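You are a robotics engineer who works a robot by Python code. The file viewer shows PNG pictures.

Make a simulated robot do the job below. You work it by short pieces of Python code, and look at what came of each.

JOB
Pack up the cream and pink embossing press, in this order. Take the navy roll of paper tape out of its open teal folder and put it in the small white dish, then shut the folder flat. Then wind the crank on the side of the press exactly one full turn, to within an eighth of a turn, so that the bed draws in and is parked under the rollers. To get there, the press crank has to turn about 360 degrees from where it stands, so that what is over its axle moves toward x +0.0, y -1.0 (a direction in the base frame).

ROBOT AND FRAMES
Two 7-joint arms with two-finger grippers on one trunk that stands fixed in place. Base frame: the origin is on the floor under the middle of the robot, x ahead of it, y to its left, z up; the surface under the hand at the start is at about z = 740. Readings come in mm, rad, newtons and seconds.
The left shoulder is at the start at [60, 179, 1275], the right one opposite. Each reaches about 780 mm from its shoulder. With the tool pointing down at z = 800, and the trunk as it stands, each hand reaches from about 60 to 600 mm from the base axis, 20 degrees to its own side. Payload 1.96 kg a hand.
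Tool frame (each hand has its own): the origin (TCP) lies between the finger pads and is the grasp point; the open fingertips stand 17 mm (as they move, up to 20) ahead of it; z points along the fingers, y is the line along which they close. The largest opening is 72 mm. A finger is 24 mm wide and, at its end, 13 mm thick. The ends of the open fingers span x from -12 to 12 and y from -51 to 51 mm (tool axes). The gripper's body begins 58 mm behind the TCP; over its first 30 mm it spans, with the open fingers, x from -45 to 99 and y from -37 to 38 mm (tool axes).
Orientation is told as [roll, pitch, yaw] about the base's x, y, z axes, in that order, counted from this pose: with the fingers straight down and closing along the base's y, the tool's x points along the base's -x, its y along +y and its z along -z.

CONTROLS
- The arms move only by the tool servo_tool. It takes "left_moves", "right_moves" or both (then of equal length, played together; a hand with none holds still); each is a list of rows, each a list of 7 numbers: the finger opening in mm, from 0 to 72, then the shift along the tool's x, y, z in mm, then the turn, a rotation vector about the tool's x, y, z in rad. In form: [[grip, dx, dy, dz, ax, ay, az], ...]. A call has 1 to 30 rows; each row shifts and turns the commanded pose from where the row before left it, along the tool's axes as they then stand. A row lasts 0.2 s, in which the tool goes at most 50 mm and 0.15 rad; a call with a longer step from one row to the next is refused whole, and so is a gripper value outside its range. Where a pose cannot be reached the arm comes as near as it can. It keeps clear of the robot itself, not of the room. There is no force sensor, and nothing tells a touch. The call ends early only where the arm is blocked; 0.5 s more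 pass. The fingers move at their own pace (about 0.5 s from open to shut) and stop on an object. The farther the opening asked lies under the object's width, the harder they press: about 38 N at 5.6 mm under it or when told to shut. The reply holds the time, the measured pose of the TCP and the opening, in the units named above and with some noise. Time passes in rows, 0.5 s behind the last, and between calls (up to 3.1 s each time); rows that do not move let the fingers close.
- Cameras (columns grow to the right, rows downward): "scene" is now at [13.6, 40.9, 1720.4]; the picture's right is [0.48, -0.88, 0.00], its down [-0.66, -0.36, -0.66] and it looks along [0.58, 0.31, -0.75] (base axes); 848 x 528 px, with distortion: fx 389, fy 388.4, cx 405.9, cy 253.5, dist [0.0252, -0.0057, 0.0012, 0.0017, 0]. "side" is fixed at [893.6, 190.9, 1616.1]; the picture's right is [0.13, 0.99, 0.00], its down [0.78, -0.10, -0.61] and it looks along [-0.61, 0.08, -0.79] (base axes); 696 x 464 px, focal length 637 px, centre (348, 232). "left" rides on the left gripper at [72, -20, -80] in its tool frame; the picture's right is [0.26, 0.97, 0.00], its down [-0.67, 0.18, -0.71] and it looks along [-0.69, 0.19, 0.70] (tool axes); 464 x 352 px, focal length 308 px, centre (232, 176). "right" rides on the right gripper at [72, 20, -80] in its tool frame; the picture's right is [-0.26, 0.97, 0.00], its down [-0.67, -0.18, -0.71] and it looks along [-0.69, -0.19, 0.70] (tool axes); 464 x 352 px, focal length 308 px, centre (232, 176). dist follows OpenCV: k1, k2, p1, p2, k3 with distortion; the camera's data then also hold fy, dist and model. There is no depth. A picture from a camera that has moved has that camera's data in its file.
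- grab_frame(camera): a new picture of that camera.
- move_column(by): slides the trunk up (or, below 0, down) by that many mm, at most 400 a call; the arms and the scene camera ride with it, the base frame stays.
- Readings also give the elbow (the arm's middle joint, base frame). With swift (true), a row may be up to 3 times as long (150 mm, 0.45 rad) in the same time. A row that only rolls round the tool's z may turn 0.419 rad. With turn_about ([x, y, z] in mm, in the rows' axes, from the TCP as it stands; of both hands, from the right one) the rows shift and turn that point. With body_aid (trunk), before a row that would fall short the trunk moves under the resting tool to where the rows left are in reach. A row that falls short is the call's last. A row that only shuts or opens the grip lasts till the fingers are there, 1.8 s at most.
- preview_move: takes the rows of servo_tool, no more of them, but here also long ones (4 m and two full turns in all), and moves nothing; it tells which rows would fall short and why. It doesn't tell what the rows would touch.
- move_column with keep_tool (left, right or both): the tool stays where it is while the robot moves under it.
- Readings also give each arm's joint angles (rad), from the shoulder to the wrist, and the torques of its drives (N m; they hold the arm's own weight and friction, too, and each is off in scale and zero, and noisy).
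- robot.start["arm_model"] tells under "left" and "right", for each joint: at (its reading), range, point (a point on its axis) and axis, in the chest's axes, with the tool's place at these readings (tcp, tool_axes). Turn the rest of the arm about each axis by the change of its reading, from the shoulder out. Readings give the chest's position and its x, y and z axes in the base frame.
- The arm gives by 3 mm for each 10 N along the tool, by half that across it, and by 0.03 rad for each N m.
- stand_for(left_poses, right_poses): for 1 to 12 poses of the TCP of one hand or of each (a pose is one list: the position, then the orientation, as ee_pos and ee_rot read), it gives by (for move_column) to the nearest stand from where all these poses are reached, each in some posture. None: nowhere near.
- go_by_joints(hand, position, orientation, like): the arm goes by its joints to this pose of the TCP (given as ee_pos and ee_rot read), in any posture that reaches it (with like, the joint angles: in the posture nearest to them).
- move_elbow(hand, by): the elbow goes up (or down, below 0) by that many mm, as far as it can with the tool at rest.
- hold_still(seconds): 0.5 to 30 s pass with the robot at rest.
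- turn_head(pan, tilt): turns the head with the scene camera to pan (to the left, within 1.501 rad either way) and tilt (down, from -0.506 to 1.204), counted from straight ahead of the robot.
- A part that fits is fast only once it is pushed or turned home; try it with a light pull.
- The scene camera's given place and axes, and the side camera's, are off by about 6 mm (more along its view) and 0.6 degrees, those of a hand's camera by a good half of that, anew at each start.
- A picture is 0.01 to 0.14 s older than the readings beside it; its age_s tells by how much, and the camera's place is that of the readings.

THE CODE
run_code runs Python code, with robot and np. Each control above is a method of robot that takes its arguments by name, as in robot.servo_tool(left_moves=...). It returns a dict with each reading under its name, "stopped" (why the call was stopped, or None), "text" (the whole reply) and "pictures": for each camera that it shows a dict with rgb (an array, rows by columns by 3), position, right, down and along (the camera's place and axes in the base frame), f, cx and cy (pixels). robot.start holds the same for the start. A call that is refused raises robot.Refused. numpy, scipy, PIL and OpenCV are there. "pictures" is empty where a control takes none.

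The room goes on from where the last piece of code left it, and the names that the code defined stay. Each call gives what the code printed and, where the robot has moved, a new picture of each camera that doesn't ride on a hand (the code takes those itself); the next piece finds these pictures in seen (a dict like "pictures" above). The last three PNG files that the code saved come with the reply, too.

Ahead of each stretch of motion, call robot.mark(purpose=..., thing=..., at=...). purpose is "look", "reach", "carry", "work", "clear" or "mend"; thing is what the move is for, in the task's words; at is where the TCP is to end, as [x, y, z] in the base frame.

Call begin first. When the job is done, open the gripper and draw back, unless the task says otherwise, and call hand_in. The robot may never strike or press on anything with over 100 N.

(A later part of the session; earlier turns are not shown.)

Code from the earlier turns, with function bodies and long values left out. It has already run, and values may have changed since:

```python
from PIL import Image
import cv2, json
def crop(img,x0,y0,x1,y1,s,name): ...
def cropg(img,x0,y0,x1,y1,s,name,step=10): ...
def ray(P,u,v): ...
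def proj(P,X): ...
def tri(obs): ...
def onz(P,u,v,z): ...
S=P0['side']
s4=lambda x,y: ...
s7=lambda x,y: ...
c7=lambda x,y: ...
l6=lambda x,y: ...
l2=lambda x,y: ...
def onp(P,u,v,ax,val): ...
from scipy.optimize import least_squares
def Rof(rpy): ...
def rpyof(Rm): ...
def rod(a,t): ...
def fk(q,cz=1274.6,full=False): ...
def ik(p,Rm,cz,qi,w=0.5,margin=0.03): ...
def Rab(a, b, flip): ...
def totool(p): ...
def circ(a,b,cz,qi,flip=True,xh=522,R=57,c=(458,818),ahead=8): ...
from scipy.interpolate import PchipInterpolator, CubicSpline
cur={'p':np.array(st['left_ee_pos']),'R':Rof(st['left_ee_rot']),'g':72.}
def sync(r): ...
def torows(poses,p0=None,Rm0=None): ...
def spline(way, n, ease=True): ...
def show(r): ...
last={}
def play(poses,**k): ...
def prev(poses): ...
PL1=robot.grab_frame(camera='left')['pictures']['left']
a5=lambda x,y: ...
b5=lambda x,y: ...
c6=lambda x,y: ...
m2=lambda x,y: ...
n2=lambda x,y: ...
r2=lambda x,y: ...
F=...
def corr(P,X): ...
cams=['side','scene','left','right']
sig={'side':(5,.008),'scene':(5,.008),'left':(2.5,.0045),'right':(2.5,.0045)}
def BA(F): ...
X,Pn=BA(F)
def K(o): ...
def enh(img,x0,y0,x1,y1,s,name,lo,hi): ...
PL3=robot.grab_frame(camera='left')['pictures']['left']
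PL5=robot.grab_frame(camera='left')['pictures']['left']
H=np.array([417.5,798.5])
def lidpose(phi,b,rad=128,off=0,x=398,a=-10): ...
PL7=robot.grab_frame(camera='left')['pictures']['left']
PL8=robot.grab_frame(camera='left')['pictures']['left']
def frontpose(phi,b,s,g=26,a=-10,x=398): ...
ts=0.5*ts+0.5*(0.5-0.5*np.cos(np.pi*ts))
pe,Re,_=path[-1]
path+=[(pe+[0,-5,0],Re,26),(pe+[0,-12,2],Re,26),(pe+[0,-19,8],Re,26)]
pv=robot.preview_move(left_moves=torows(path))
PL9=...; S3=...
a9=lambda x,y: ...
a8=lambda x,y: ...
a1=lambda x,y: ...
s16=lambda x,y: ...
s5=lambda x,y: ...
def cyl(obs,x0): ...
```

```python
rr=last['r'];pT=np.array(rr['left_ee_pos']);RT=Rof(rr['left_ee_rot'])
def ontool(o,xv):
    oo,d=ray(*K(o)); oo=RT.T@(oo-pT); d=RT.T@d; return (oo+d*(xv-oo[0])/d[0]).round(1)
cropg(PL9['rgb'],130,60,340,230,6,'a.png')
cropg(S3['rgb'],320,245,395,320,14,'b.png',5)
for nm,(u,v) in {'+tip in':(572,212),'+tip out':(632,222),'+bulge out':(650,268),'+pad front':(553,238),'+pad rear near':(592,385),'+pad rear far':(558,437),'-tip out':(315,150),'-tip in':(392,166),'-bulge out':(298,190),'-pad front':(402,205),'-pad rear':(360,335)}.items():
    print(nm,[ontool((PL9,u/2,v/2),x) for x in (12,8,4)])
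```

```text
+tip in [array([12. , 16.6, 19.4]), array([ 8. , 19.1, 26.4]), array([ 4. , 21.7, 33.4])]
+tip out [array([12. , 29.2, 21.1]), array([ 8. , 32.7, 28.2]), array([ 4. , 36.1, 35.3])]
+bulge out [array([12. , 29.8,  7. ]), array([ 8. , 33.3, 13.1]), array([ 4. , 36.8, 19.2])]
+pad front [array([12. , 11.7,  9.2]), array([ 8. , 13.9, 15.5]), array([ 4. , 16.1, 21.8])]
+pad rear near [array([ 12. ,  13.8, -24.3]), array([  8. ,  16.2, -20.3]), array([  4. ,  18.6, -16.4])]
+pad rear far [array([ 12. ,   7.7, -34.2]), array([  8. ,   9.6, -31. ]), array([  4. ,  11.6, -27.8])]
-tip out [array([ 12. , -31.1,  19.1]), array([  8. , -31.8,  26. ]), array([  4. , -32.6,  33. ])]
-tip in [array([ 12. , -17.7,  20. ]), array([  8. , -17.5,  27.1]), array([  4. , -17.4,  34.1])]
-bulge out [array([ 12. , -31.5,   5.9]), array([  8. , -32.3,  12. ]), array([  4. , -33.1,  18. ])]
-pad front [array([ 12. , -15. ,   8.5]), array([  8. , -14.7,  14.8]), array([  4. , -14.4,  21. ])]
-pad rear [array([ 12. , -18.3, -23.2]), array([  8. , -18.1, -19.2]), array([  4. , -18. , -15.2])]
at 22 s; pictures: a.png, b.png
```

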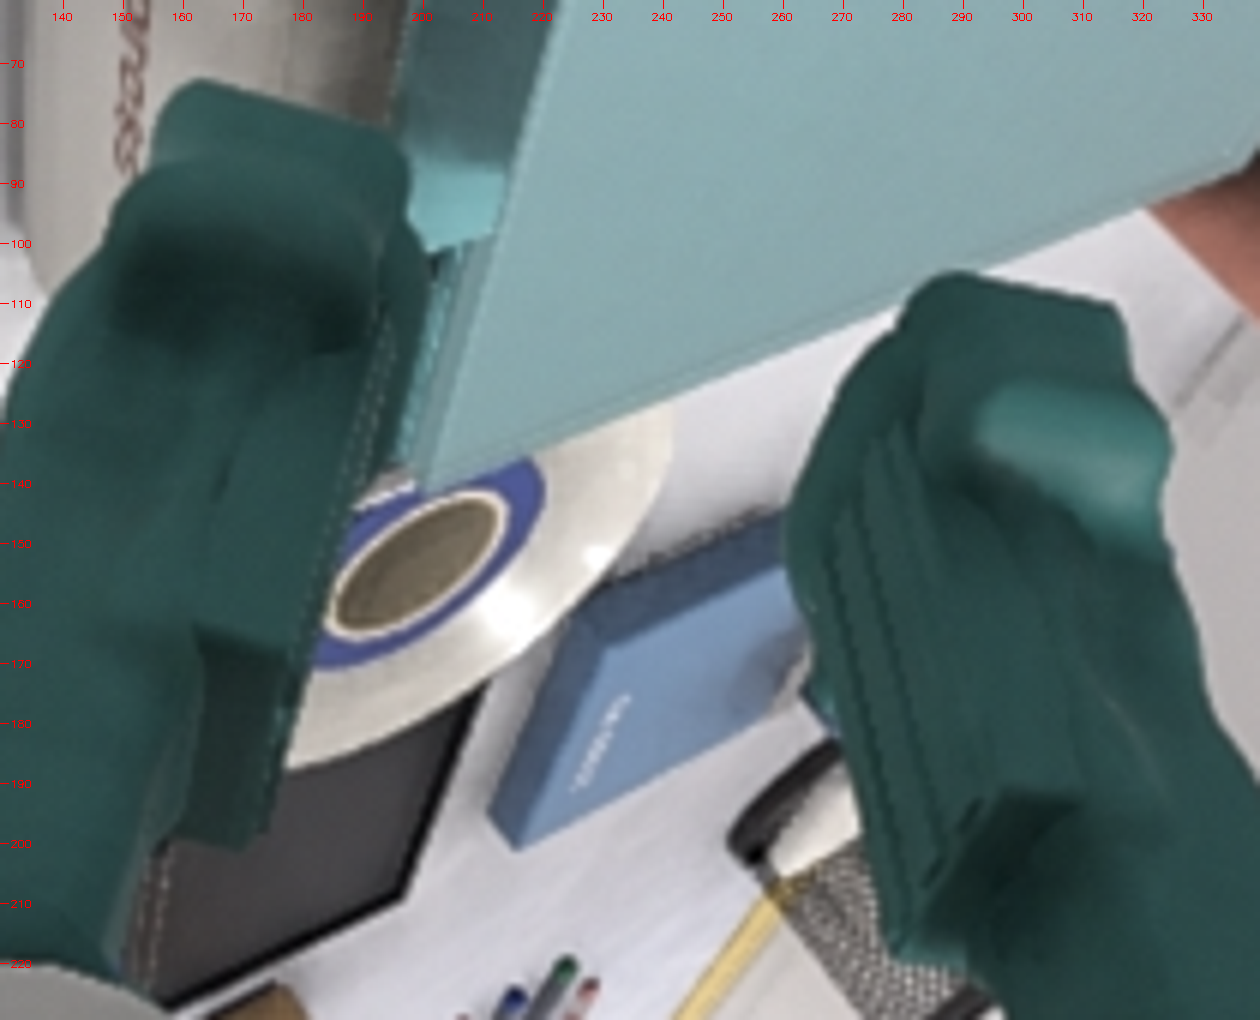

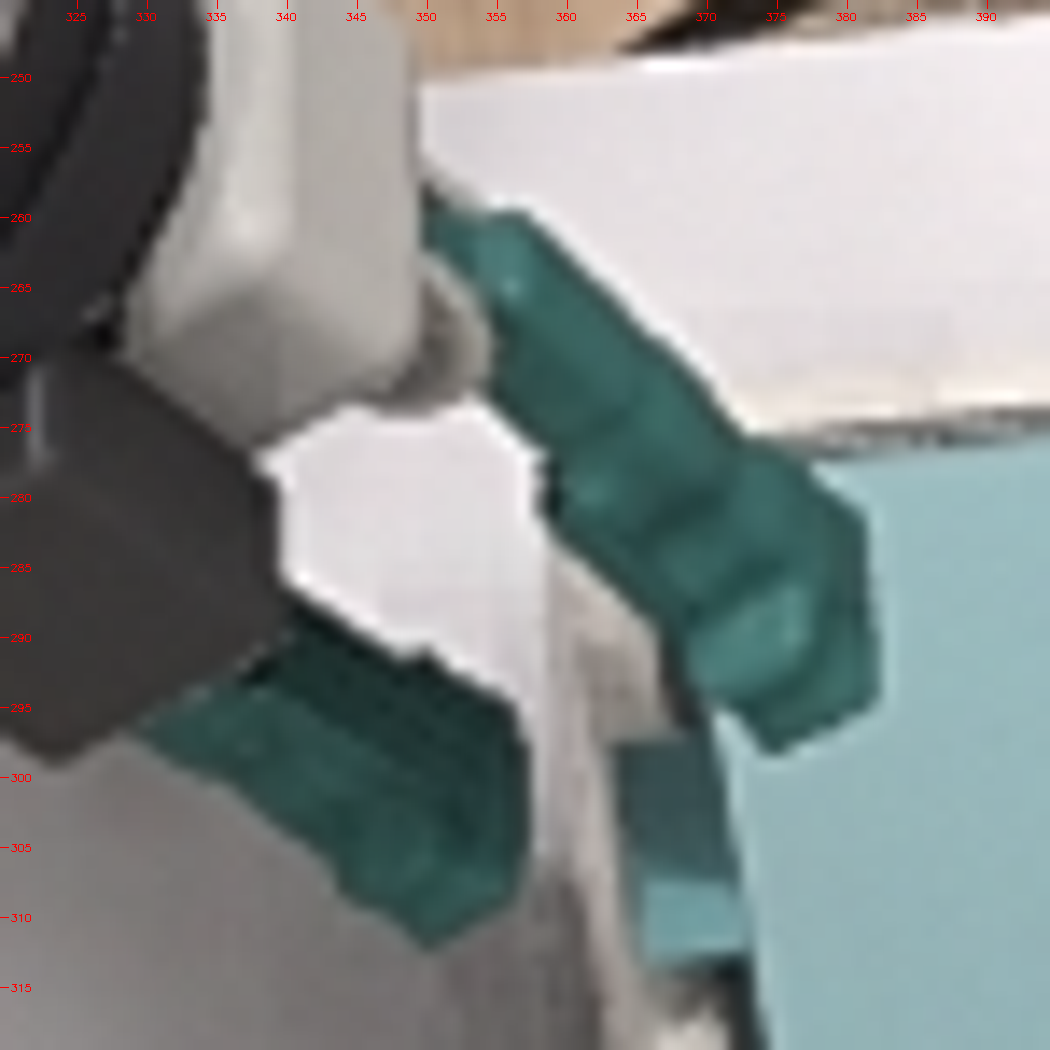

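```python
cz=1025.5
AX=np.array([456.5,816.5]);RC=56.2
def bprof(th):
    # th: crank angle in deg from top, toward -y first
    return np.interp(th,[0,45,90,135,165,185,200,225,270,315,360],[22,16,10,6,5,5,10,22,30,28,22])
def crankpose(th,xh=523,s=8,a=10,bf=None,AX=AX,RC=RC):
    t=np.radians(th);Rm=Rab(a,(bf or bprof)(th),True)
    return np.array([xh,AX[0]-RC*np.sin(t),AX[1]+RC*np.cos(t)])-s*Rm[:,2],Rm
qs=np.array([0.5,1.1,0.3,0.8,2.5,-1.2,-0.3])
for th in range(0,361,30):
    p,Rm=crankpose(th);q,e=ik(p,Rm,cz,qs,w=0.05,margin=0.2);ps=fk(q,cz,True)[2]
    tips=[(p+Rm@[x,y,20])[2] for x in (-12,12) for y in (-25,25)]
    print(th,q,round(e,2),'elbow',ps[3].round(),'wrist d',np.linalg.norm(ps[5]-ps[1]).round(),'tip z',min(tips).round(1))
qn=np.array(last['r']['left_joint angles'])
plift=np.array([415,270,925.]);Rl=Rab(-8,32,False)
ql,e=ik(plift,Rl,cz,qn,w=0.05);print(ql,e)
ppre,Rpre=crankpose(0,s=70)
qp,e=ik(ppre,Rpre,cz,qs,w=0.05,margin=0.2);print(ppre,qp,e)
for q1 in (ql,qn):
  for t in np.linspace(0,1,11):
    p,Rm,ps=fk(q1+(qp-q1)*t,cz,True)
    print(round(t,1),p.round(),Rm[:,2],'cam',(p+Rm@[90,-25,-80]).round(),'el',ps[3].round())
```

```text
0 [ 0.51  0.96  0.23  1.07  2.5  -1.23 -0.09] 0.0 elbow [ 274.  291. 1153.] wrist d 537.0 tip z 850.4
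30 [ 0.51  0.94  0.26  1.12  2.54 -1.23 -0.08] 0.0 elbow [ 273.  288. 1157.] wrist d 532.0 tip z 844.2
60 [ 0.52  0.96  0.29  1.14  2.58 -1.21 -0.07] 0.0 elbow [ 275.  290. 1152.] wrist d 528.0 tip z 825.1
90 [ 0.54  1.03  0.31  1.12  2.61 -1.19 -0.1 ] 0.0 elbow [ 279.  297. 1137.] wrist d 531.0 tip z 798.5
120 [ 0.56  1.11  0.33  1.06  2.62 -1.17 -0.14] 0.0 elbow [ 284.  307. 1116.] wrist d 538.0 tip z 771.4
150 [ 0.6   1.21  0.33  0.94  2.63 -1.19 -0.21] 0.0 elbow [ 286.  318. 1091.] wrist d 551.0 tip z 751.6
180 [ 0.62  1.3   0.34  0.79  2.62 -1.24 -0.29] 0.0 elbow [ 286.  327. 1066.] wrist d 565.0 tip z 744.3
210 [ 0.59  1.27  0.26  0.82  2.53 -1.17 -0.21] 0.0 elbow [ 289.  320. 1073.] wrist d 563.0 tip z 748.0
240 [ 0.54  1.21  0.17  0.88  2.44 -1.12 -0.1 ] 0.0 elbow [ 292.  310. 1088.] wrist d 557.0 tip z 765.3
270 [ 0.51  1.14  0.13  0.94  2.39 -1.12 -0.05] 0.0 elbow [ 290.  302. 1106.] wrist d 551.0 tip z 792.0
300 [ 0.52  1.08  0.15  0.97  2.41 -1.16 -0.08] 0.0 elbow [ 284.  300. 1124.] wrist d 548.0 tip z 820.4
330 [ 0.52  1.01  0.19  1.02  2.45 -1.21 -0.09] 0.0 elbow [ 278.  295. 1141.] wrist d 543.0 tip z 841.7
360 [ 0.51  0.96  0.23  1.07  2.5  -1.23 -0.09] 0.0 elbow [ 274.  291. 1153.] wrist d 537.0 tip z 850.4
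[-0.15  0.19 -0.13  2.18 -0.79  0.79  0.56] 2.3982558559866252e-05
[535.16 430.68 936.62] [ 0.48  0.89  0.25  1.    2.52 -1.37 -0.11] 8.548825944921667e-06
0.0 [415. 270. 925.] [ 0.14  0.52 -0.84] cam [315. 213. 968.] el [ 146.  171. 1284.]
0.1 [468. 229. 914.] [ 0.28  0.26 -0.92] cam [365. 176. 955.] el [ 164.  173. 1277.]
0.2 [533. 202. 928.] [ 0.48  0.07 -0.87] cam [428. 145. 957.] el [ 182.  178. 1269.]
0.3 [598. 203. 961.] [ 0.7   0.01 -0.72] cam [499. 131. 975.] el [ 198.  185. 1260.]
0.4 [ 649.  234. 1001.] [ 0.85  0.1  -0.52] cam [ 568.  141. 1005.] el [ 214.  194. 1250.]
0.5 [ 676.  289. 1034.] [ 0.88  0.3  -0.36] cam [ 625.  177. 1038.] el [ 228.  205. 1239.]
0.6 [ 675.  356. 1047.] [ 0.78  0.55 -0.3 ] cam [ 664.  234. 1063.] el [ 240.  217. 1226.]
0.7 [ 649.  415. 1037.] [ 0.56  0.74 -0.36] cam [ 680.  301. 1072.] el [ 251.  231. 1213.]
0.8 [ 609.  451. 1006.] [ 0.28  0.8  -0.53] cam [ 676.  364. 1062.] el [ 260.  246. 1199.]
0.9 [567. 455. 968.] [ 0.02  0.67 -0.74] cam [ 658.  409. 1036.] el [ 266.  261. 1184.]
1.0 [535. 431. 937.] [-0.17  0.37 -0.91] cam [ 638.  430. 1005.] el [ 271.  277. 1169.]
0.0 [398. 266. 840.] [ 0.17  0.63 -0.75] cam [295. 206. 872.] el [ 206.  145. 1253.]
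0.1 [431. 225. 818.] [ 0.18  0.38 -0.91] cam [336. 161. 860.] el [ 217.  152. 1246.]
0.2 [491. 190. 821.] [ 0.33  0.14 -0.93] cam [397. 123. 863.] el [ 228.  162. 1239.]
0.3 [563. 179. 850.] [ 0.56  0.02 -0.83] cam [472. 104. 883.] el [ 239.  172. 1231.]
0.4 [629. 203. 896.] [ 0.77  0.06 -0.64] cam [550. 111. 918.] el [ 248.  184. 1223.]
0.5 [671. 259. 945.] [ 0.86  0.25 -0.44] cam [618. 148. 961.] el [ 255.  198. 1215.]
0.6 [678. 332. 980.] [ 0.79  0.52 -0.33] cam [ 664.  211. 1001.] el [ 262.  212. 1206.]
0.7 [653. 401. 991.] [ 0.57  0.75 -0.35] cam [ 683.  287. 1026.] el [ 266.  227. 1197.]
0.8 [609. 445. 979.] [ 0.27  0.82 -0.5 ] cam [ 678.  358. 1032.] el [ 269.  244. 1188.]
0.9 [565. 454. 954.] [-0.01  0.69 -0.72] cam [ 658.  409. 1021.] el [ 271.  260. 1178.]
1.0 [535. 431. 937.] [-0.17  0.37 -0.91] cam [ 638.  430. 1005.] el [ 271.  277. 1169.]
at 22 s; pictures: none, as the robot has not moved
```

```python
ppre,Rpre=crankpose(0,s=62)
qp,e=ik(ppre,Rpre,cz,qs,w=0.05,margin=0.2);print(ppre,qp,e)
for pl,a,b in [([415,270,915],-8,32),([440,280,915],-15,25),([470,290,915],-20,15),([490,300,920],-25,10),([520,300,925],-30,5),([550,300,940],-40,0),([470,330,915],-12,15)]:
    ql,e=ik(np.array(pl,float),Rab(a,b,False),cz,qn,w=0.05)
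    Pp=np.array([fk(ql+(qp-ql)*t,cz)[0] for t in np.linspace(0,1,21)])
    u=Pp[-1]-Pp[0];tt=np.clip((Pp-Pp[0])@u/(u@u),0,1);dev=np.linalg.norm(Pp-Pp[0]-tt[:,None]*u,axis=1).max()
    print(pl,a,b,ql,round(e,1),'len',(np.linalg.norm(np.diff(Pp,axis=0),axis=1).sum()+np.linalg.norm(pl-cur['p'])).round(),'dev',dev.round(),'zmin',Pp[:,2].min().round(),'ymin',Pp[:,1].min().round())
```

```text
[533.77 433.63 929.31] [ 0.48  0.9   0.25  1.01  2.51 -1.35 -0.11] 9.061896642135153e-06
[415, 270, 915] -8 32 [-0.14  0.22 -0.12  2.19 -0.81  0.77  0.59] 0.0 len 734.0 dev 221.0 zmin 904.0 ymin 201.0
[440, 280, 915] -15 25 [-0.02  0.21 -0.1   2.17 -0.75  0.58  0.47] 0.0 len 685.0 dev 201.0 zmin 914.0 ymin 237.0
[470, 290, 915] -20 15 [ 0.29  0.25  0.11  2.09 -0.49  0.45  0.17] 0.0 len 638.0 dev 174.0 zmin 915.0 ymin 274.0
[490, 300, 920] -25 10 [ 0.59  0.3   0.37  2.04 -0.41  0.38  0.05] 0.0 len 626.0 dev 161.0 zmin 920.0 ymin 294.0
[520, 300, 925] -30 5 [ 0.88  0.42  0.69  1.96 -0.53  0.36  0.12] 0.0 len 645.0 dev 162.0 zmin 925.0 ymin 296.0
[550, 300, 940] -40 0 [-0.15  0.42 -0.53  1.93 -1.91 -0.41  1.81] 0.0 len 871.0 dev 249.0 zmin 929.0 ymin 271.0
[470, 330, 915] -12 15 [ 0.4   0.34  0.14  1.93 -0.41  0.63  0.01] 0.0 len 652.0 dev 170.0 zmin 915.0 ymin 308.0
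at 22 s; pictures: none, as the robot has not moved
```

```python
path=[(p,Rm,44.) for p,Rm,g in spline([([405,267,868],Rab(-11,36,False),0),([470,300,922],Rab(-18,15,False),0)],7)]
pv=robot.preview_move(left_moves=torows(path));print(pv['text'])
pg,Rg=crankpose(0)
robot.mark(purpose='reach',thing='crank handle of the press',at=pg.tolist())
r=play(path)
if r['stopped'] is None:
    try:
        r=robot.go_by_joints(hand='left',position=ppre.tolist(),orientation=rpyof(Rpre).tolist(),like=qp.tolist()); show(r); sync(r); last['r']=r
        print(r['text'])
        PA=robot.grab_frame(camera='left')['pictures']['left'];PA['cam']='left'
        crop(PA['rgb'],0,0,464,352,2,'a.png')
    except robot.Refused as ex: print('refused',ex)
```

```text
every row is in reach
stopped None t 23.8 pos [471.9, 298.8, 921.2] rot [0.28, -0.296, -0.086] w 44.4
 q [0.182, 0.26, -0.023, 2.035, -0.377, 0.513, 0.054] tau [-0.22, -9.59, 0.13, -4.77, -0.26, -0.35, -0.05] chest [1.2, 0.1, 1025.5]
stopped None t 27.3 pos [532.6, 433.6, 931.1] rot [-0.389, -0.164, -3.075] w 44.4
 q [0.504, 0.897, 0.295, 1.023, 2.478, -1.36, -0.094] tau [0.3, -14.24, 1.41, -6.05, -0.45, -0.13, -0.1] chest [2.3, 0.9, 1026.4]
time: 27.3
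left_ee_pos: [532.6, 433.6, 931.1]
left_ee_rot: [-0.389, -0.164, -3.075]
left_width: 44.4
left_joint angles: [0.504, 0.897, 0.295, 1.023, 2.478, -1.36, -0.094]
left_joint torques: [0.3, -14.24, 1.41, -6.05, -0.45, -0.13, -0.1]
left_elbow: [268.2, 281.5, 1168.5]
right_ee_pos: [339.9, 1.5, 945.3]
right_ee_rot: [-0.003, 0.001, 0.0]
right_width: 71.9
right_joint angles: [-0.421, 0.091, 0.155, 2.119, -0.019, 0.934, 0.586]
right_joint torques: [0.08, -7.44, -0.17, -5.06, 0.02, 0.03, 0.01]
right_elbow: [111.5, -149.4, 1291.7]
trunk travel left (down, up): [-570.0, 420.0]
chest position: [2.3, 0.9, 1026.4]
chest axes: [[1.0, 0.0, -0.0018], [0.0, 1.0, -0.001], [0.0018, 0.001, 1.0]]
head pan, tilt: [0.499, 0.852]
at 27 s; pictures: scene, side, a.png
```

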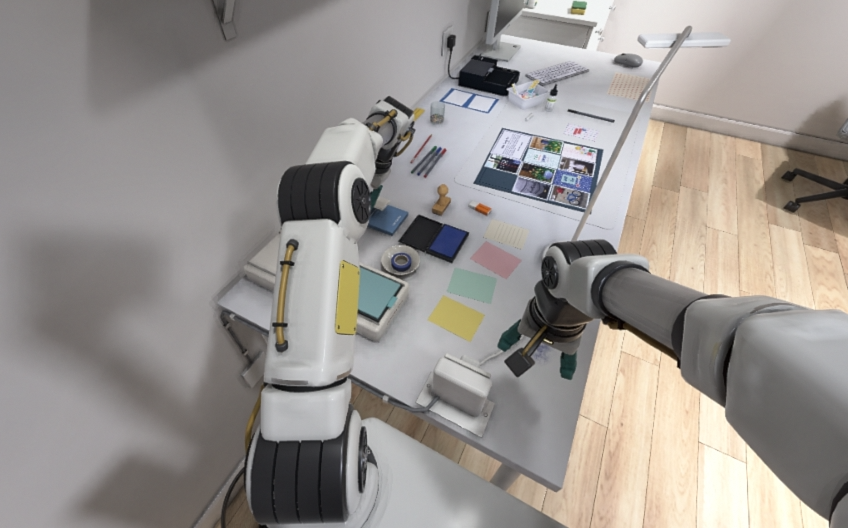

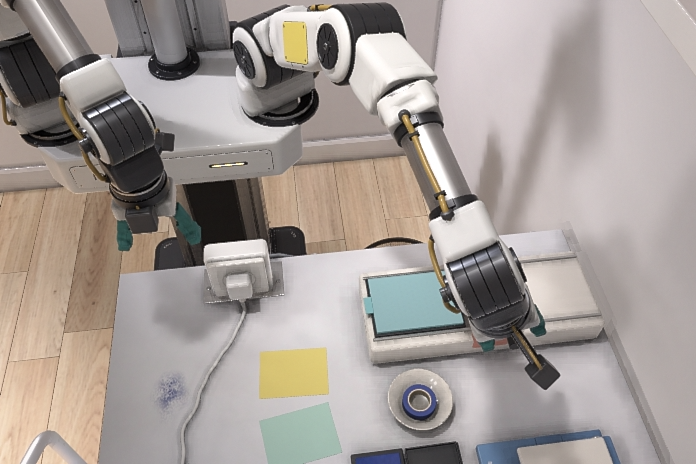

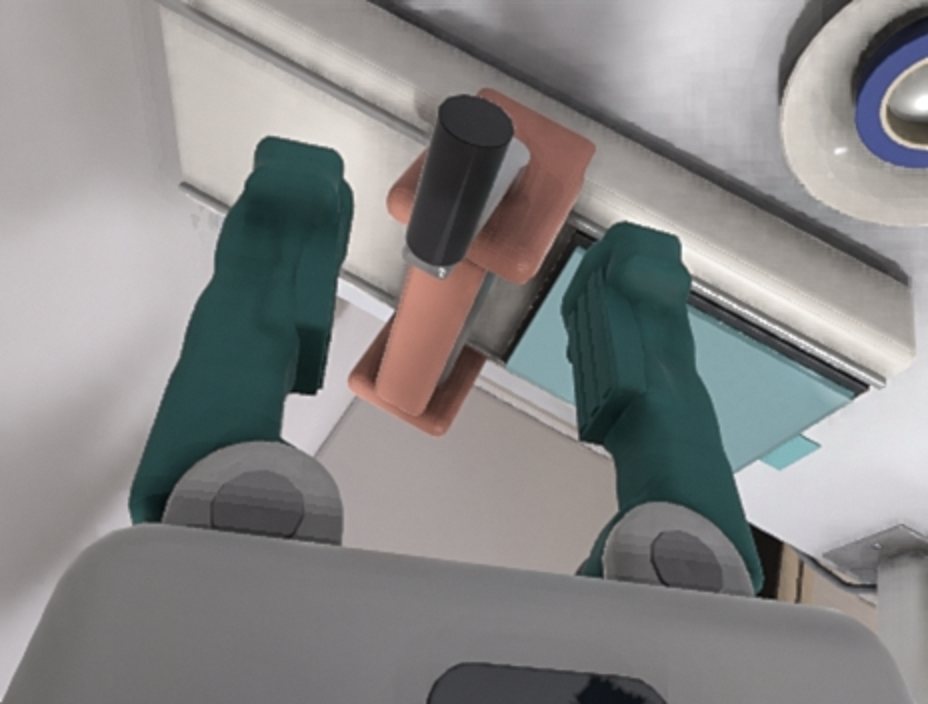

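```python
cropg(PA['rgb'],180,30,310,160,8,'a.png')
aA=lambda x,y:(PA,180+x/8,30+y/8)
print(tri([K((PA,476/2,122/2)),K((S,516.2,345.8))]))
print('pred hend',proj(corr(PA,X),[532,456,872.7]),'axle',proj(corr(PA,X),[487.5,456.5,816.5]),'tab',tri([K((PA,820/2,447/2)),K(s5(231,570))]),tri([K((PA,853/2,396/2)),K(s5(283,668)),K((PL9,401/2,281/2))]))
```

```text
(array([531.4, 454.4, 877.2]), [[2.1, -0.6], [0.5, -0.6]])
pred hend [241.25  53.1 ] axle [253.45  70.82] tab (array([415.4, 277.3, 800.9]), [[0.9, -0.5], [0.2, -0.6]]) (array([448. , 288.5, 799. ]), [[1.7, -0.4], [0.7, -0.9], [-1.0, -0.2]])
at 27 s; pictures: a.png
```

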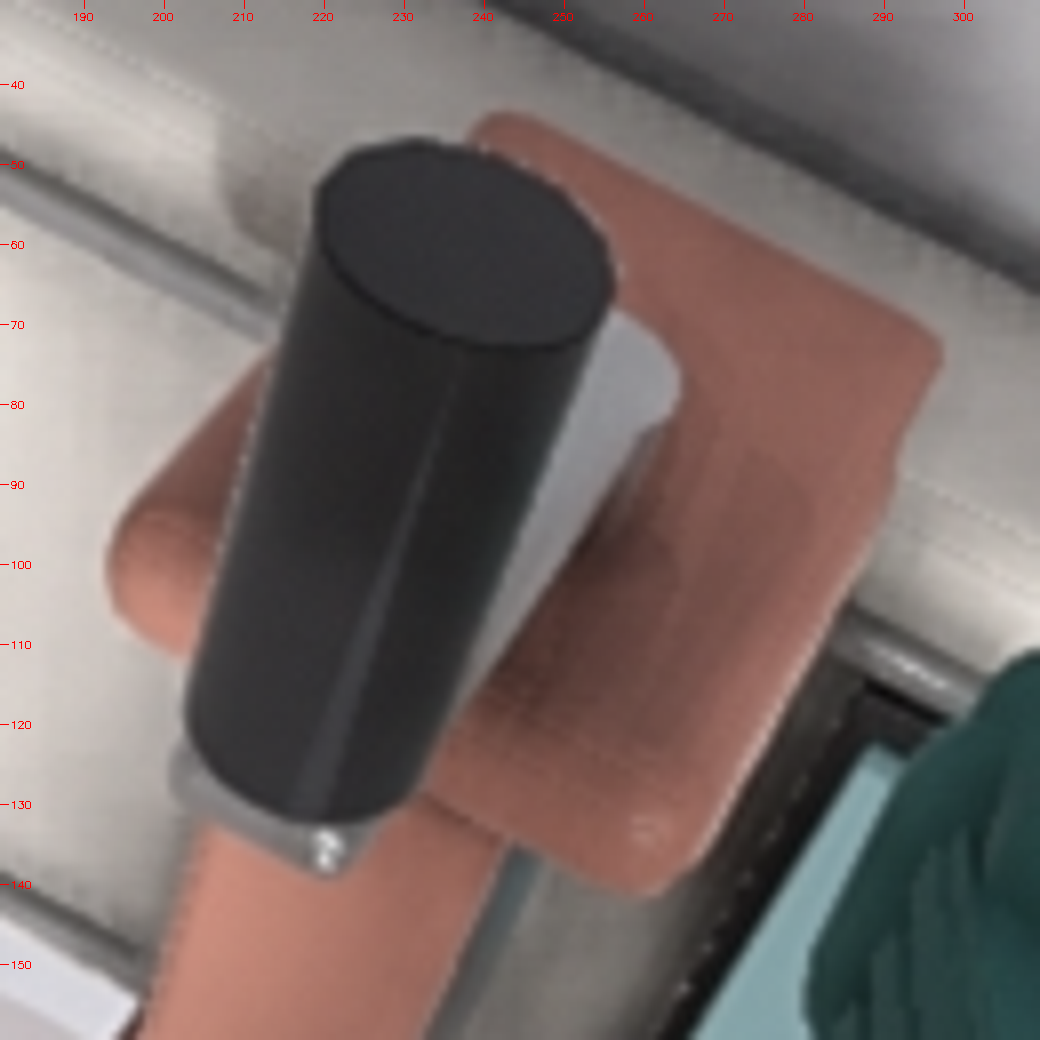

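```python
F2={k:list(v) for k,v in F.items() if k not in ('hend','armtop','dish')}
F2['lidc']=[(PA,853/2,396/2),s5(283,668),(PL9,401/2,281/2)]
F2['lidh']=[aA(878,745),s5(717,617),a9(228,410)]
F2['lidh-x']=[(PA,507/2,361/2),s5(648,351)]
F2['tabc+']=[(PA,820/2,447/2),s5(231,570),(PL9,130+427/6,60+253/6)]
F2['tabc-']=[(PA,781/2,470/2),s5(220,491),(PL9,402/2,99/2)]
F2['k++']+= [(PL5,451/2,498/2),(PL3,406/2,527/2),(PL9,130+403/6,60+897/6)]
F2['k-+']+= [(PL5,545/2,346/2)]
F2['b--']+= [(PL5,41/2,295/2),(PL8,31/2,365/2)]
F2['g++']+= [(PL3,124/2,381/2),(PL9,137/2,441/2)]
F2['g-+']+= [(PL3,58/2,268/2),(PL9,65/2,365/2)]
F2['y++']+= [(PL3,57/2,248/2),(PL9,62/2,342/2)]
F2['fold+x']+=[(PL8,100/2,155/2)]
F2['hinge+x']+=[(PL7,358/2,90/2)]
F2['lidtop+x']+=[(PL7,416/2,423/2)]
F2['cheekb-']=[aA(940,350),s7(232,962)]
Hs=[a9(515,860),a9(362,992),a9(610,938),a9(448,1070),a1(318,512),a1(140,835),a1(448,612),a1(272,915),s16(340,300),s16(468,725),s16(545,262),s16(698,700),aA(314,215),aA(186,700),aA(612,300),aA(420,780)]
Ro=[a9(348,388),a9(440,260),a9(592,478),a9(960,75),a8(325,425),a8(520,15)]
Hend=[aA(314,205),aA(350,153),aA(420,138),aA(520,162),aA(590,220),aA(614,285),aA(585,335),aA(520,349),aA(420,326),aA(340,268),s16(520,795),s16(620,782),s16(698,715),s16(480,765),a9(350,1015),a9(375,1060),a9(420,1080),a1(135,865),a1(175,918),a1(235,933)]
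Hbase=[aA(190,735),aA(250,805),aA(330,822),aA(400,800),s16(360,255),s16(440,228),s16(510,232),a9(530,880),a9(575,925),a1(330,565),a1(420,608)]
Hub=[aA(615,308),aA(660,340),aA(682,385),aA(670,418),s16(208,620),s16(270,652),s16(350,632),s16(408,580)]
def BA2(F):
    names=list(F);X0=np.array([tri(F[n])[0] for n in names])
    views={}
    for l in list(F.values())+[Hs,Ro,Hend,Hbase,Hub]:
        for o in l: views[id(o[0])]=o[0]
    hv=[k for k,P in views.items() if P['cam']!='side'];nv=len(hv)
    def unpack(v):
        X={c:v[6*i:6*i+6] for i,c in enumerate(cams)};D=dict(zip(hv,v[24:24+6*nv].reshape(-1,6)))
        Q={k:corr(P,{P['cam']:X[P['cam']]+D.get(k,0)}) for k,P in views.items()}
        return X,D,Q,v[24+6*nv:24+6*nv+11],v[24+6*nv+11:].reshape(-1,3)
    def res(v,parts=False):
        X,D,Q,m,Pn=unpack(v);out=[];pp={}
        for c in cams: out+=list(X[c][:3]/sig[c][0])+list(X[c][3:]/sig[c][1])
        for k in hv: out+=list(D[k][:3]/0.6)+list(D[k][3:]/0.002)
        for n,p in zip(names,Pn):
            for P,u,w in F[n]: out+=list((proj(Q[id(P)],p)-[u,w])/0.7)
        hy,hz,hr,ay,az,rr_,xe,xb,hubr,huby,hubz=m
        def tang(obs,y,z,r):
            o_=[]
            for P,u,w in obs:
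                o,d=ray(Q[id(P)],u,w);dist=np.hypot(y-o[1],z-o[2])/np.hypot(d[1],d[2])
                o_.append((abs((y-o[1])*d[2]-(z-o[2])*d[1])/np.hypot(d[1],d[2])-r)/(0.6*dist/P['f']))
            return o_
        def circ_(obs,x,y,z,r):
            o_=[]
            for P,u,w in obs:
                o,d=ray(Q[id(P)],u,w);t=(x-o[0])/d[0];p=o+d*t
                o_.append((np.hypot(p[1]-y,p[2]-z)-r)/(0.6*t/P['f']/max(abs(d[0]),0.3)**0.5))
            return o_
        pp['hs']=tang(Hs,hy,hz,hr);pp['ro']=tang(Ro,ay,az,rr_);pp['he']=circ_(Hend,xe,hy,hz,hr);pp['hb']=circ_(Hbase,xb,hy,hz,hr);pp['hub']=circ_(Hub,xb-0.7,huby,hubz,hubr)
        if parts: return pp
        for x in pp.values(): out+=x
        out+=[(huby-ay)/3,(hubz-az)/3]
        return np.array(out)
    v0=np.r_[np.concatenate([X[c] for c in cams]),np.zeros(6*nv),[456,873,8.5,456.5,816.5,16,532,488,10,456.5,816.5],X0.ravel()]
    r=least_squares(res,v0,loss='soft_l1',x_scale=np.r_[np.tile([1,1,1,.002,.002,.002],4+nv),np.ones(11+X0.size)],max_nfev=25)
    Xn,D,Q,m,Pn=unpack(r.x)
    for c in cams: print(c,Xn[c][:3],np.degrees(Xn[c][3:]))
    print('PA delta',D[id(PA)][:3],np.degrees(D[id(PA)][3:]))
    print('hy,hz,hr,ay,az,rr,xe,xb,hubr,huby,hubz',m)
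    for k,x in res(r.x,True).items(): print(k,np.round(x,1))
    for n,p in zip(names,Pn): print(n,p.round(1),[float(np.linalg.norm(proj(Q[id(P)],p)-[u,w]).round(1)) for P,u,w in F[n]])
    return Xn,m,dict(zip(names,Pn))
X2,mdl,Pn2=BA2(F2)
```

```text
side [-1.21 -0.8  -0.59] [ 0.19 -0.09  0.11]
scene [-0.81 -2.19  3.09] [-0.07  0.21  0.59]
left [ 0.13  3.68 -1.31] [-0.17 -0.   -0.15]
right [-0.32 -1.1   1.61] [ 0.01 -0.1  -0.12]
PA delta [ 0.07 -0.17  0.16] [-0.01 -0.2   0.03]
hy,hz,hr,ay,az,rr,xe,xb,hubr,huby,hubz [455.74 874.31   9.16 455.14 817.92  16.31 530.01 487.29   8.71 455.08 819.01]
hs [-0.5 -0.7 -2.  -0.1 -0.7 -0.8 -1.2 -0.4 -0.9 -0.2 -0.7 -0.1 -0.1 -0.3  0.2 -0.3]
ro [-0.5  0.6  1.1 -1.  -0.6  0.5]
he [ 0.6  0.3  0.5  0.9 -0.1 -0.1  0.8  0.8  0.7  0.6  0.4  0.4 -0.3 -0.1  0.6  0.7  0.  -0.7  0.5 -0.1]
hb [-0.3  0.3 -0.7 -0.8  1.2  0.5 -0.5  0.7 -0.2 -0.1 -0.4]
hub [ 0.  -0.2 -0.2  0.1  0.3  0.5 -0.  -0. ]
y++ [505.  209.8 741.2] [1.4, 0.7, 0.2, 0.3, 0.9, 1.0, 1.5]
y-+ [430.3 214.2 740.3] [0.4, 0.4, 0.4]
y+- [498.6 109.  742. ] [0.6, 0.2, 0.1, 0.4]
y-- [424.6 113.7 742.3] [0.5, 0.4, 0.8, 0.6]
g-+ [518.4 207.1 739.9] [0.4, 0.0, 0.4, 0.4, 0.5, 0.3, 0.3]
g++ [592.2 218.3 740.3] [0.2, 0.2, 0.6, 0.7, 1.1, 0.3, 0.5]
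g-- [532.6 107.1 741. ] [0.8, 0.3, 0.2, 0.4]
p-- [616.9  97.4 739.7] [0.2, 0.3, 0.2, 1.0]
p+- [688.5  84.  740.4] [0.3, 0.5, 0.4, 0.4]
p-+ [637.  197.  738.8] [0.2, 0.1]
b-- [607.  235.7 753.1] [0.2, 0.8, 0.9, 0.1, 0.2]
b-+ [604.3 294.3 755. ] [0.2, 0.4, 0.5, 0.4]
b++ [702.9 295.3 752.4] [1.2, 0.5, 0.3, 0.5]
k++ [709.8 375.3 748.5] [0.2, 0.0, 0.9, 0.3, 0.9, 0.9, 1.3, 0.1]
k-+ [603.6 379.1 740.6] [0.5, 0.4, 0.3, 1.2, 0.6, 0.9]
fold+x [447.9 288.  798.2] [0.1, 0.1, 0.2, 0.5, 0.2, 0.5]
fold-x [353.  288.3 798.9] [0.5, 0.5, 0.8]
hinge-x [354.3 417.1 798.6] [0.7, 0.6, 0.9, 0.3]
hinge+x [446.7 415.2 799.6] [0.8, 0.2, 0.2, 0.4]
lidtop+x [446.7 429.8 927. ] [0.4, 0.3, 0.2, 0.4, 0.2]
lidtop-x [354.4 429.7 926.8] [0.1, 2.2, 0.4]
tab+x [413.4 430.6 939.4] [0.1, 0.2, 0.2]
tab-x [385.  430.4 936.1] [1.2, 0.6]
tape [399.7 332.  813.4] [0.1, 0.5, 0.1, 0.1, 0.2]
punch lever [635.2 441.2 797.3] [0.8, 0.4, 0.0, 0.8]
punch lever2 [674.4 442.2 799.9] [0.1, 0.2, 0.3]
lidc [447.5 288.7 800.2] [0.4, 1.3, 0.1]
lidh [448.5 415.7 801.2] [1.0, 0.4, 2.2]
lidh-x [350.4 416.8 795.5] [0.6, 0.8]
tabc+ [412.8 279.5 802.4] [3.6, 2.3, 1.1]
tabc- [385.8 275.6 800. ] [0.2, 1.2, 0.1]
cheekb- [471.  429.3 767.5] [0.2, 0.3]
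at 27 s; pictures: none, as the robot has not moved
```

```python
X=X2
AX=np.array([455.4,818.7]);RC=55.6
bp=PchipInterpolator([0,45,90,135,165,185,205,230,270,315,360],[22,16,10,6,5,5,10,20,27,26,22])
def cp(th,s=8): return crankpose(th,xh=521.5,s=s,a=10,bf=lambda t:float(bp(t)),AX=AX,RC=RC)
pg,Rg=cp(0);print(pg)
appr=[(p,Rm,44.) for p,Rm,g in spline([(pg,Rg,44)],5)]
full=appr[-1:]+[cp(t)+(0.,) for t in np.arange(15,361,15)]
pv=robot.preview_move(left_moves=torows(full));print(pv['text']);print([k for k in pv])
```

```text
[522.89 452.45 881.6 ]
every row is in reach
['stopped', 'text', 'every row is in reach', 'pictures']
at 27 s; pictures: scene, side
```

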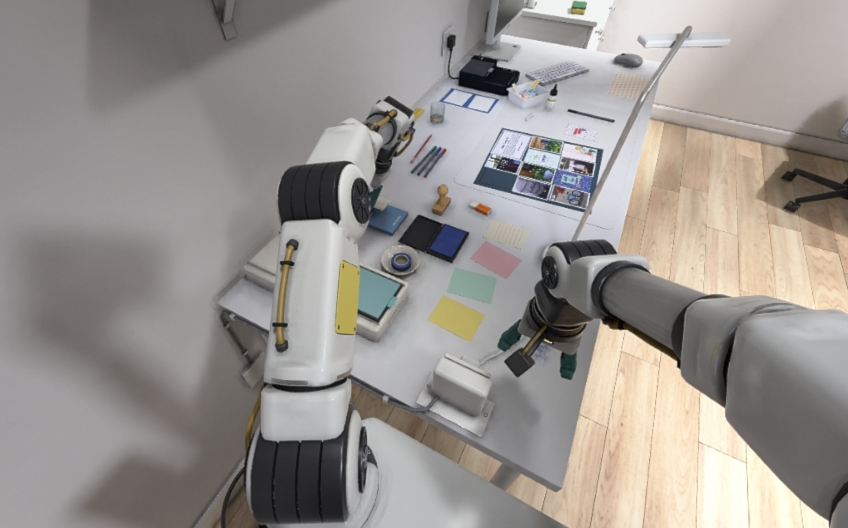

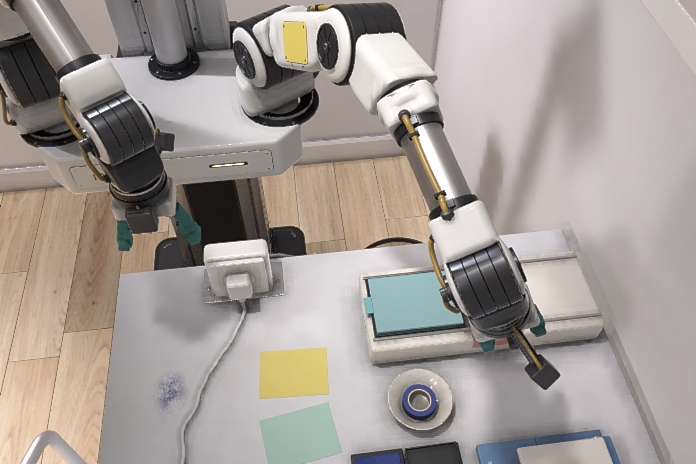

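```python
robot.mark(purpose='reach',thing='crank handle of the press',at=pg.tolist())
r=play(appr)
PB=robot.grab_frame(camera='left')['pictures']['left'];PB['cam']='left'
def overlay(P,th,name,AX=AX,RC=RC):
    im=np.array(Image.fromarray(P['rgb']).resize((464*2,352*2),Image.BICUBIC));Q=corr(P,X);t=np.radians(th)
    c=AX+RC*np.array([-np.sin(t),np.cos(t)])
    for x,cc,rad in ((530,c,9),(487.3,c,9),(486.6,AX,9)):
        for u in np.linspace(0,2*np.pi,24):
            p=proj(Q,[x,cc[0]+rad*np.cos(u),cc[1]+rad*np.sin(u)])*2; cv2.circle(im,(int(p[0]),int(p[1])),1,(255,255,0),-1)
    Image.fromarray(im).save(name)
overlay(PB,0,'a.png')
```

```text
stopped None t 28.7 pos [523.0, 452.9, 879.9] rot [-0.389, -0.165, -3.075] w 44.4
 q [0.545, 0.958, 0.281, 1.08, 2.449, -1.243, -0.07] tau [0.46, -15.13, 1.32, -5.25, -0.46, -0.08, -0.12] chest [2.4, 1.0, 1026.4]
at 29 s; pictures: scene, side, a.png
```

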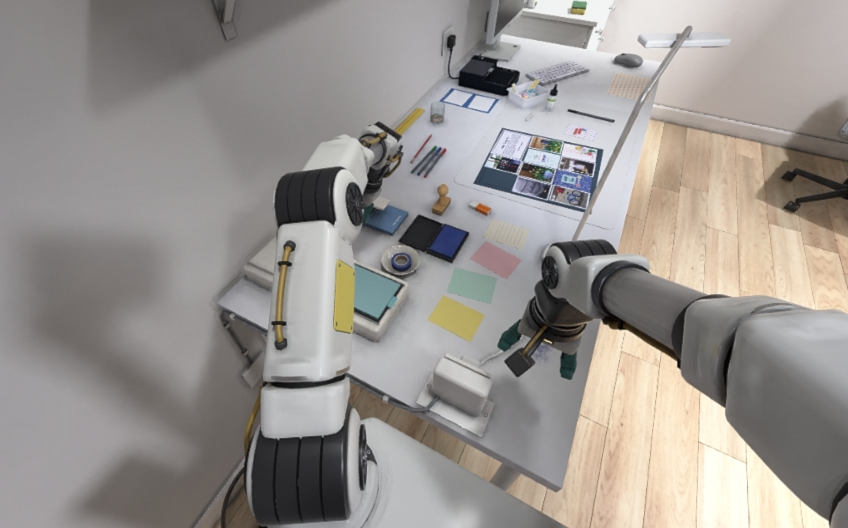

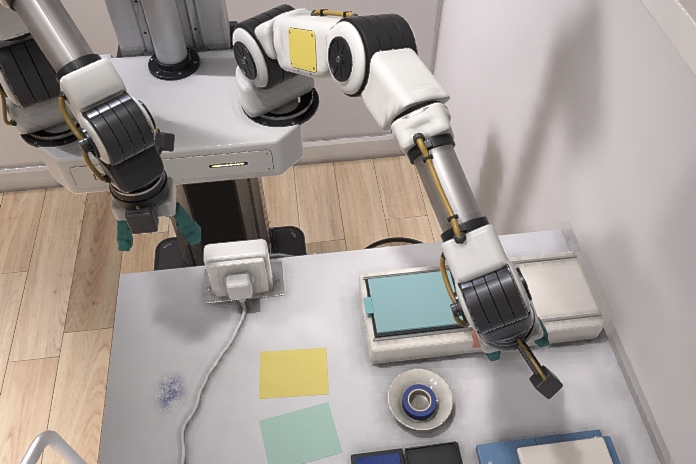

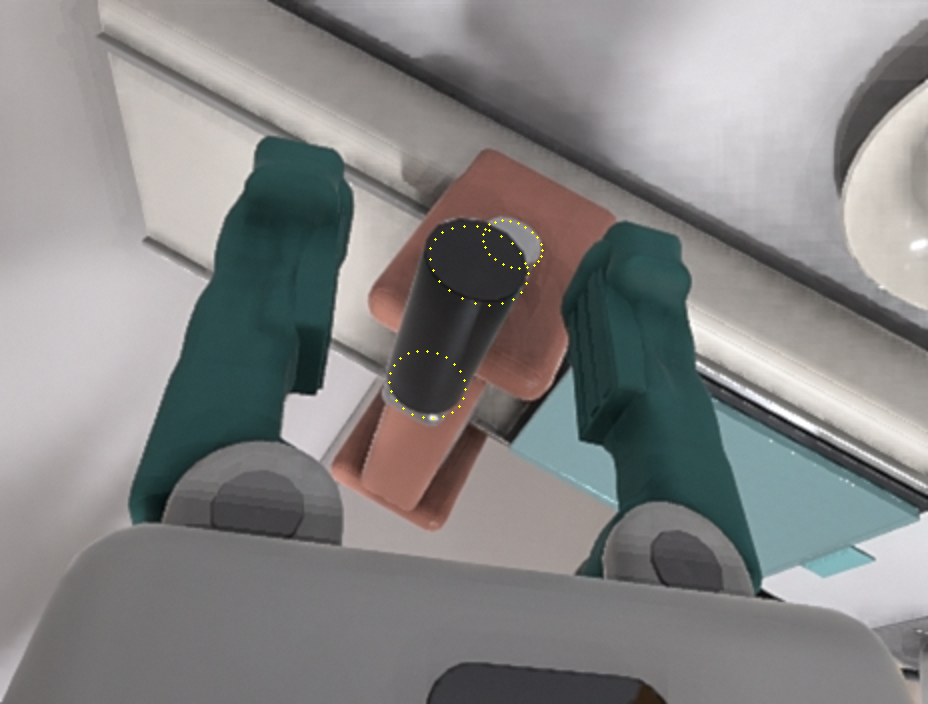

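```python
ths=[0,4,11,20,30,40,50,60,70,80,90,100,110,119,126,130]
path=[cp(t)+(8.,) for t in ths]
robot.mark(purpose='work',thing='crank of the press',at=pg.tolist())
r=play(path); print('cmd',cur['p'],rpyof(cur['R']))
PC=robot.grab_frame(camera='left')['pictures']['left'];PC['cam']='left'
overlay(PC,130,'a.png')
S3=robot.grab_frame(camera='side')['pictures']['side']
cropg(S3['rgb'],350,230,620,450,4,'b.png',20)
```

```text
stopped None t 32.9 pos [525.9, 407.0, 788.0] rot [-0.11, -0.173, -3.125] w 8.5
 q [0.642, 1.157, 0.466, 1.049, 2.496, -1.192, -0.101] tau [3.75, -17.29, -0.8, -6.23, -1.6, -0.49, -0.15] chest [2.3, 0.4, 1025.5]
cmd [522.89 411.95 790.79] [-0.11 -0.17 -3.12]
at 33 s; pictures: scene, side, a.png, b.png
```

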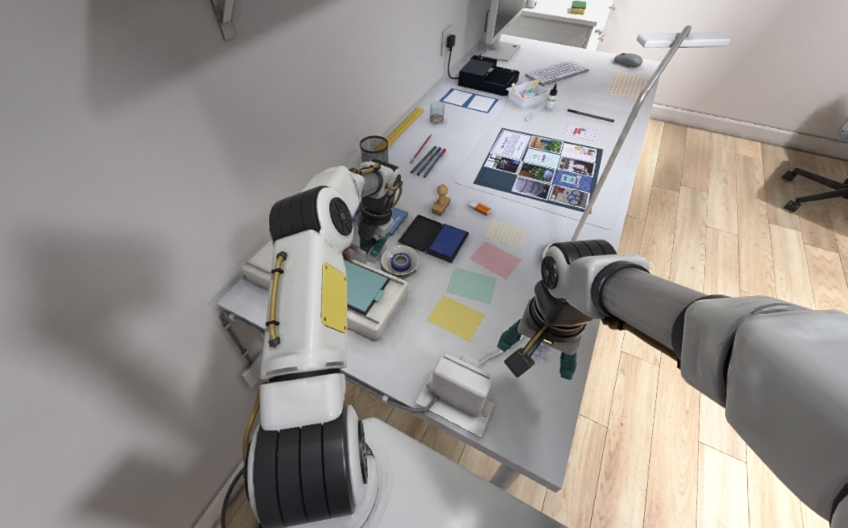

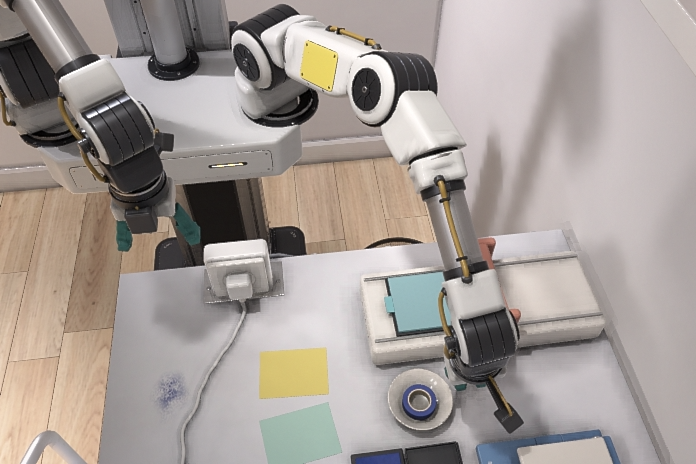

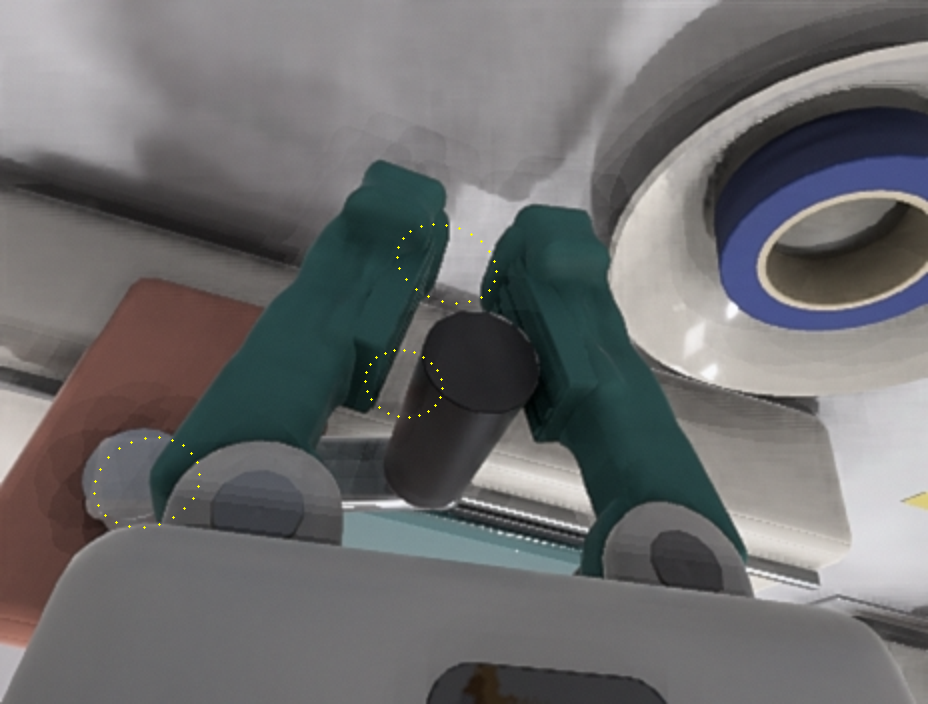

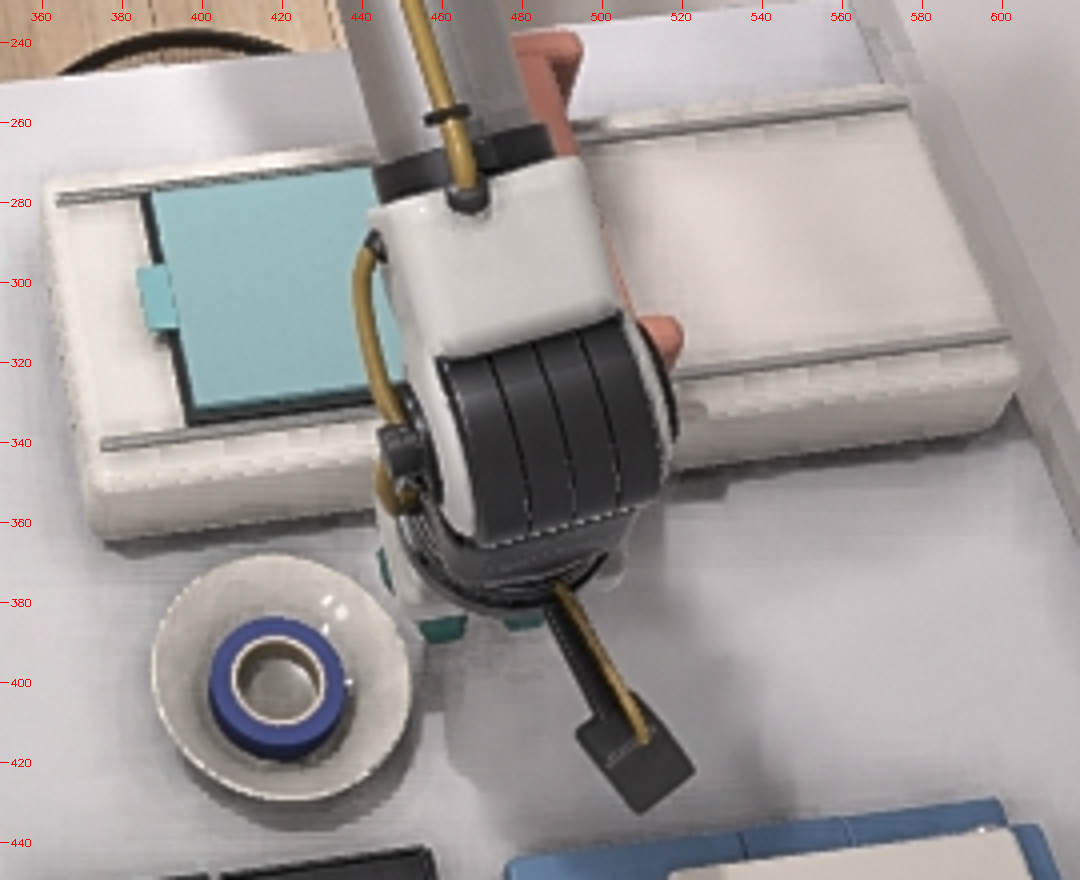

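```python
rr=last['r'];pT=np.array(rr['left_ee_pos']);RT=Rof(rr['left_ee_rot'])
cropg(PC['rgb'],30,140,290,290,4,'a.png')
def hstate(P,uv,rr,xe=530):
    p=onp(*K((P,uv[0]/2,uv[1]/2)),0,xe);pT=np.array(rr['left_ee_pos']);RT=Rof(rr['left_ee_rot'])
    d=p[1:]-AX;c=np.array([pT[0]-1.4,p[1],p[2]])
    print('handle',p,'R',np.linalg.norm(d).round(1),'theta',(np.degrees(np.arctan2(-d[0],d[1]))%360).round(1),'in tool',(RT.T@(c-pT)).round(1))
for xe in (529,530,531,532,533): hstate(PC,(481,362),rr,xe)
for x in (486.6,488,489): print('hub',onp(*K((PC,140/2,479/2)),0,x),'base',onp(*K((PC,427/2,472/2)),0,x+.7))
A=S['rgb'].astype(float);B=S3['rgb'].astype(float)
im=np.dstack([A.mean(2),B.mean(2),B.mean(2)]).astype(np.uint8)
cropg(im,350,230,620,450,4,'b.png',20)
def shift(A,B,x0,y0,x1,y1):
    a=cv2.resize(A[y0-6:y1+6,x0-6:x1+6].mean(2).astype(np.float32),None,fx=5,fy=5,interpolation=cv2.INTER_CUBIC);b=cv2.resize(B[y0:y1,x0:x1].mean(2).astype(np.float32),None,fx=5,fy=5,interpolation=cv2.INTER_CUBIC)
    m=cv2.matchTemplate(a,b,cv2.TM_CCOEFF_NORMED);iy,ix=np.unravel_index(m.argmax(),m.shape);return (30-ix)/5,(30-iy)/5,round(float(m.max()),2)
print(shift(A,B,565,248,585,266),shift(A,B,588,305,608,335),shift(A,B,362,348,385,372),shift(A,B,482,232,498,250))
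print('bed',onz(*K((S,350+191/4,230+411/4)),800),onz(*K(s5(283,668)),800))
```

```text
handle [529.  403.8 801.1] R 54.5 theta 108.8 in tool [ -3.7   1.8 -12.9]
handle [530.  404.  801.8] R 54.1 theta 108.2 in tool [ -3.8   1.5 -13.6]
handle [531.  404.2 802.5] R 53.7 theta 107.6 in tool [ -3.9   1.2 -14.3]
handle [532.  404.4 803.2] R 53.3 theta 106.9 in tool [ -4.    0.9 -14.9]
handle [533.  404.5 803.9] R 53.0 theta 106.2 in tool [ -4.2   0.8 -15.6]
hub [486.6 457.  818.8] base [487.3 403.5 803.1]
hub [488.  456.6 819.2] base [488.7 403.7 803.7]
hub [489.  456.3 819.5] base [489.7 403.8 804.2]
(np.float64(0.4), np.float64(-0.4), 0.87) (np.float64(0.8), np.float64(-0.4), 0.96) (np.float64(1.6), np.float64(1.6), 0.98) (np.float64(0.6), np.float64(-0.4), 0.61)
bed [450.4 317.5 800. ] [447.9 286.9 800. ]
at 33 s; pictures: a.png, b.png
```

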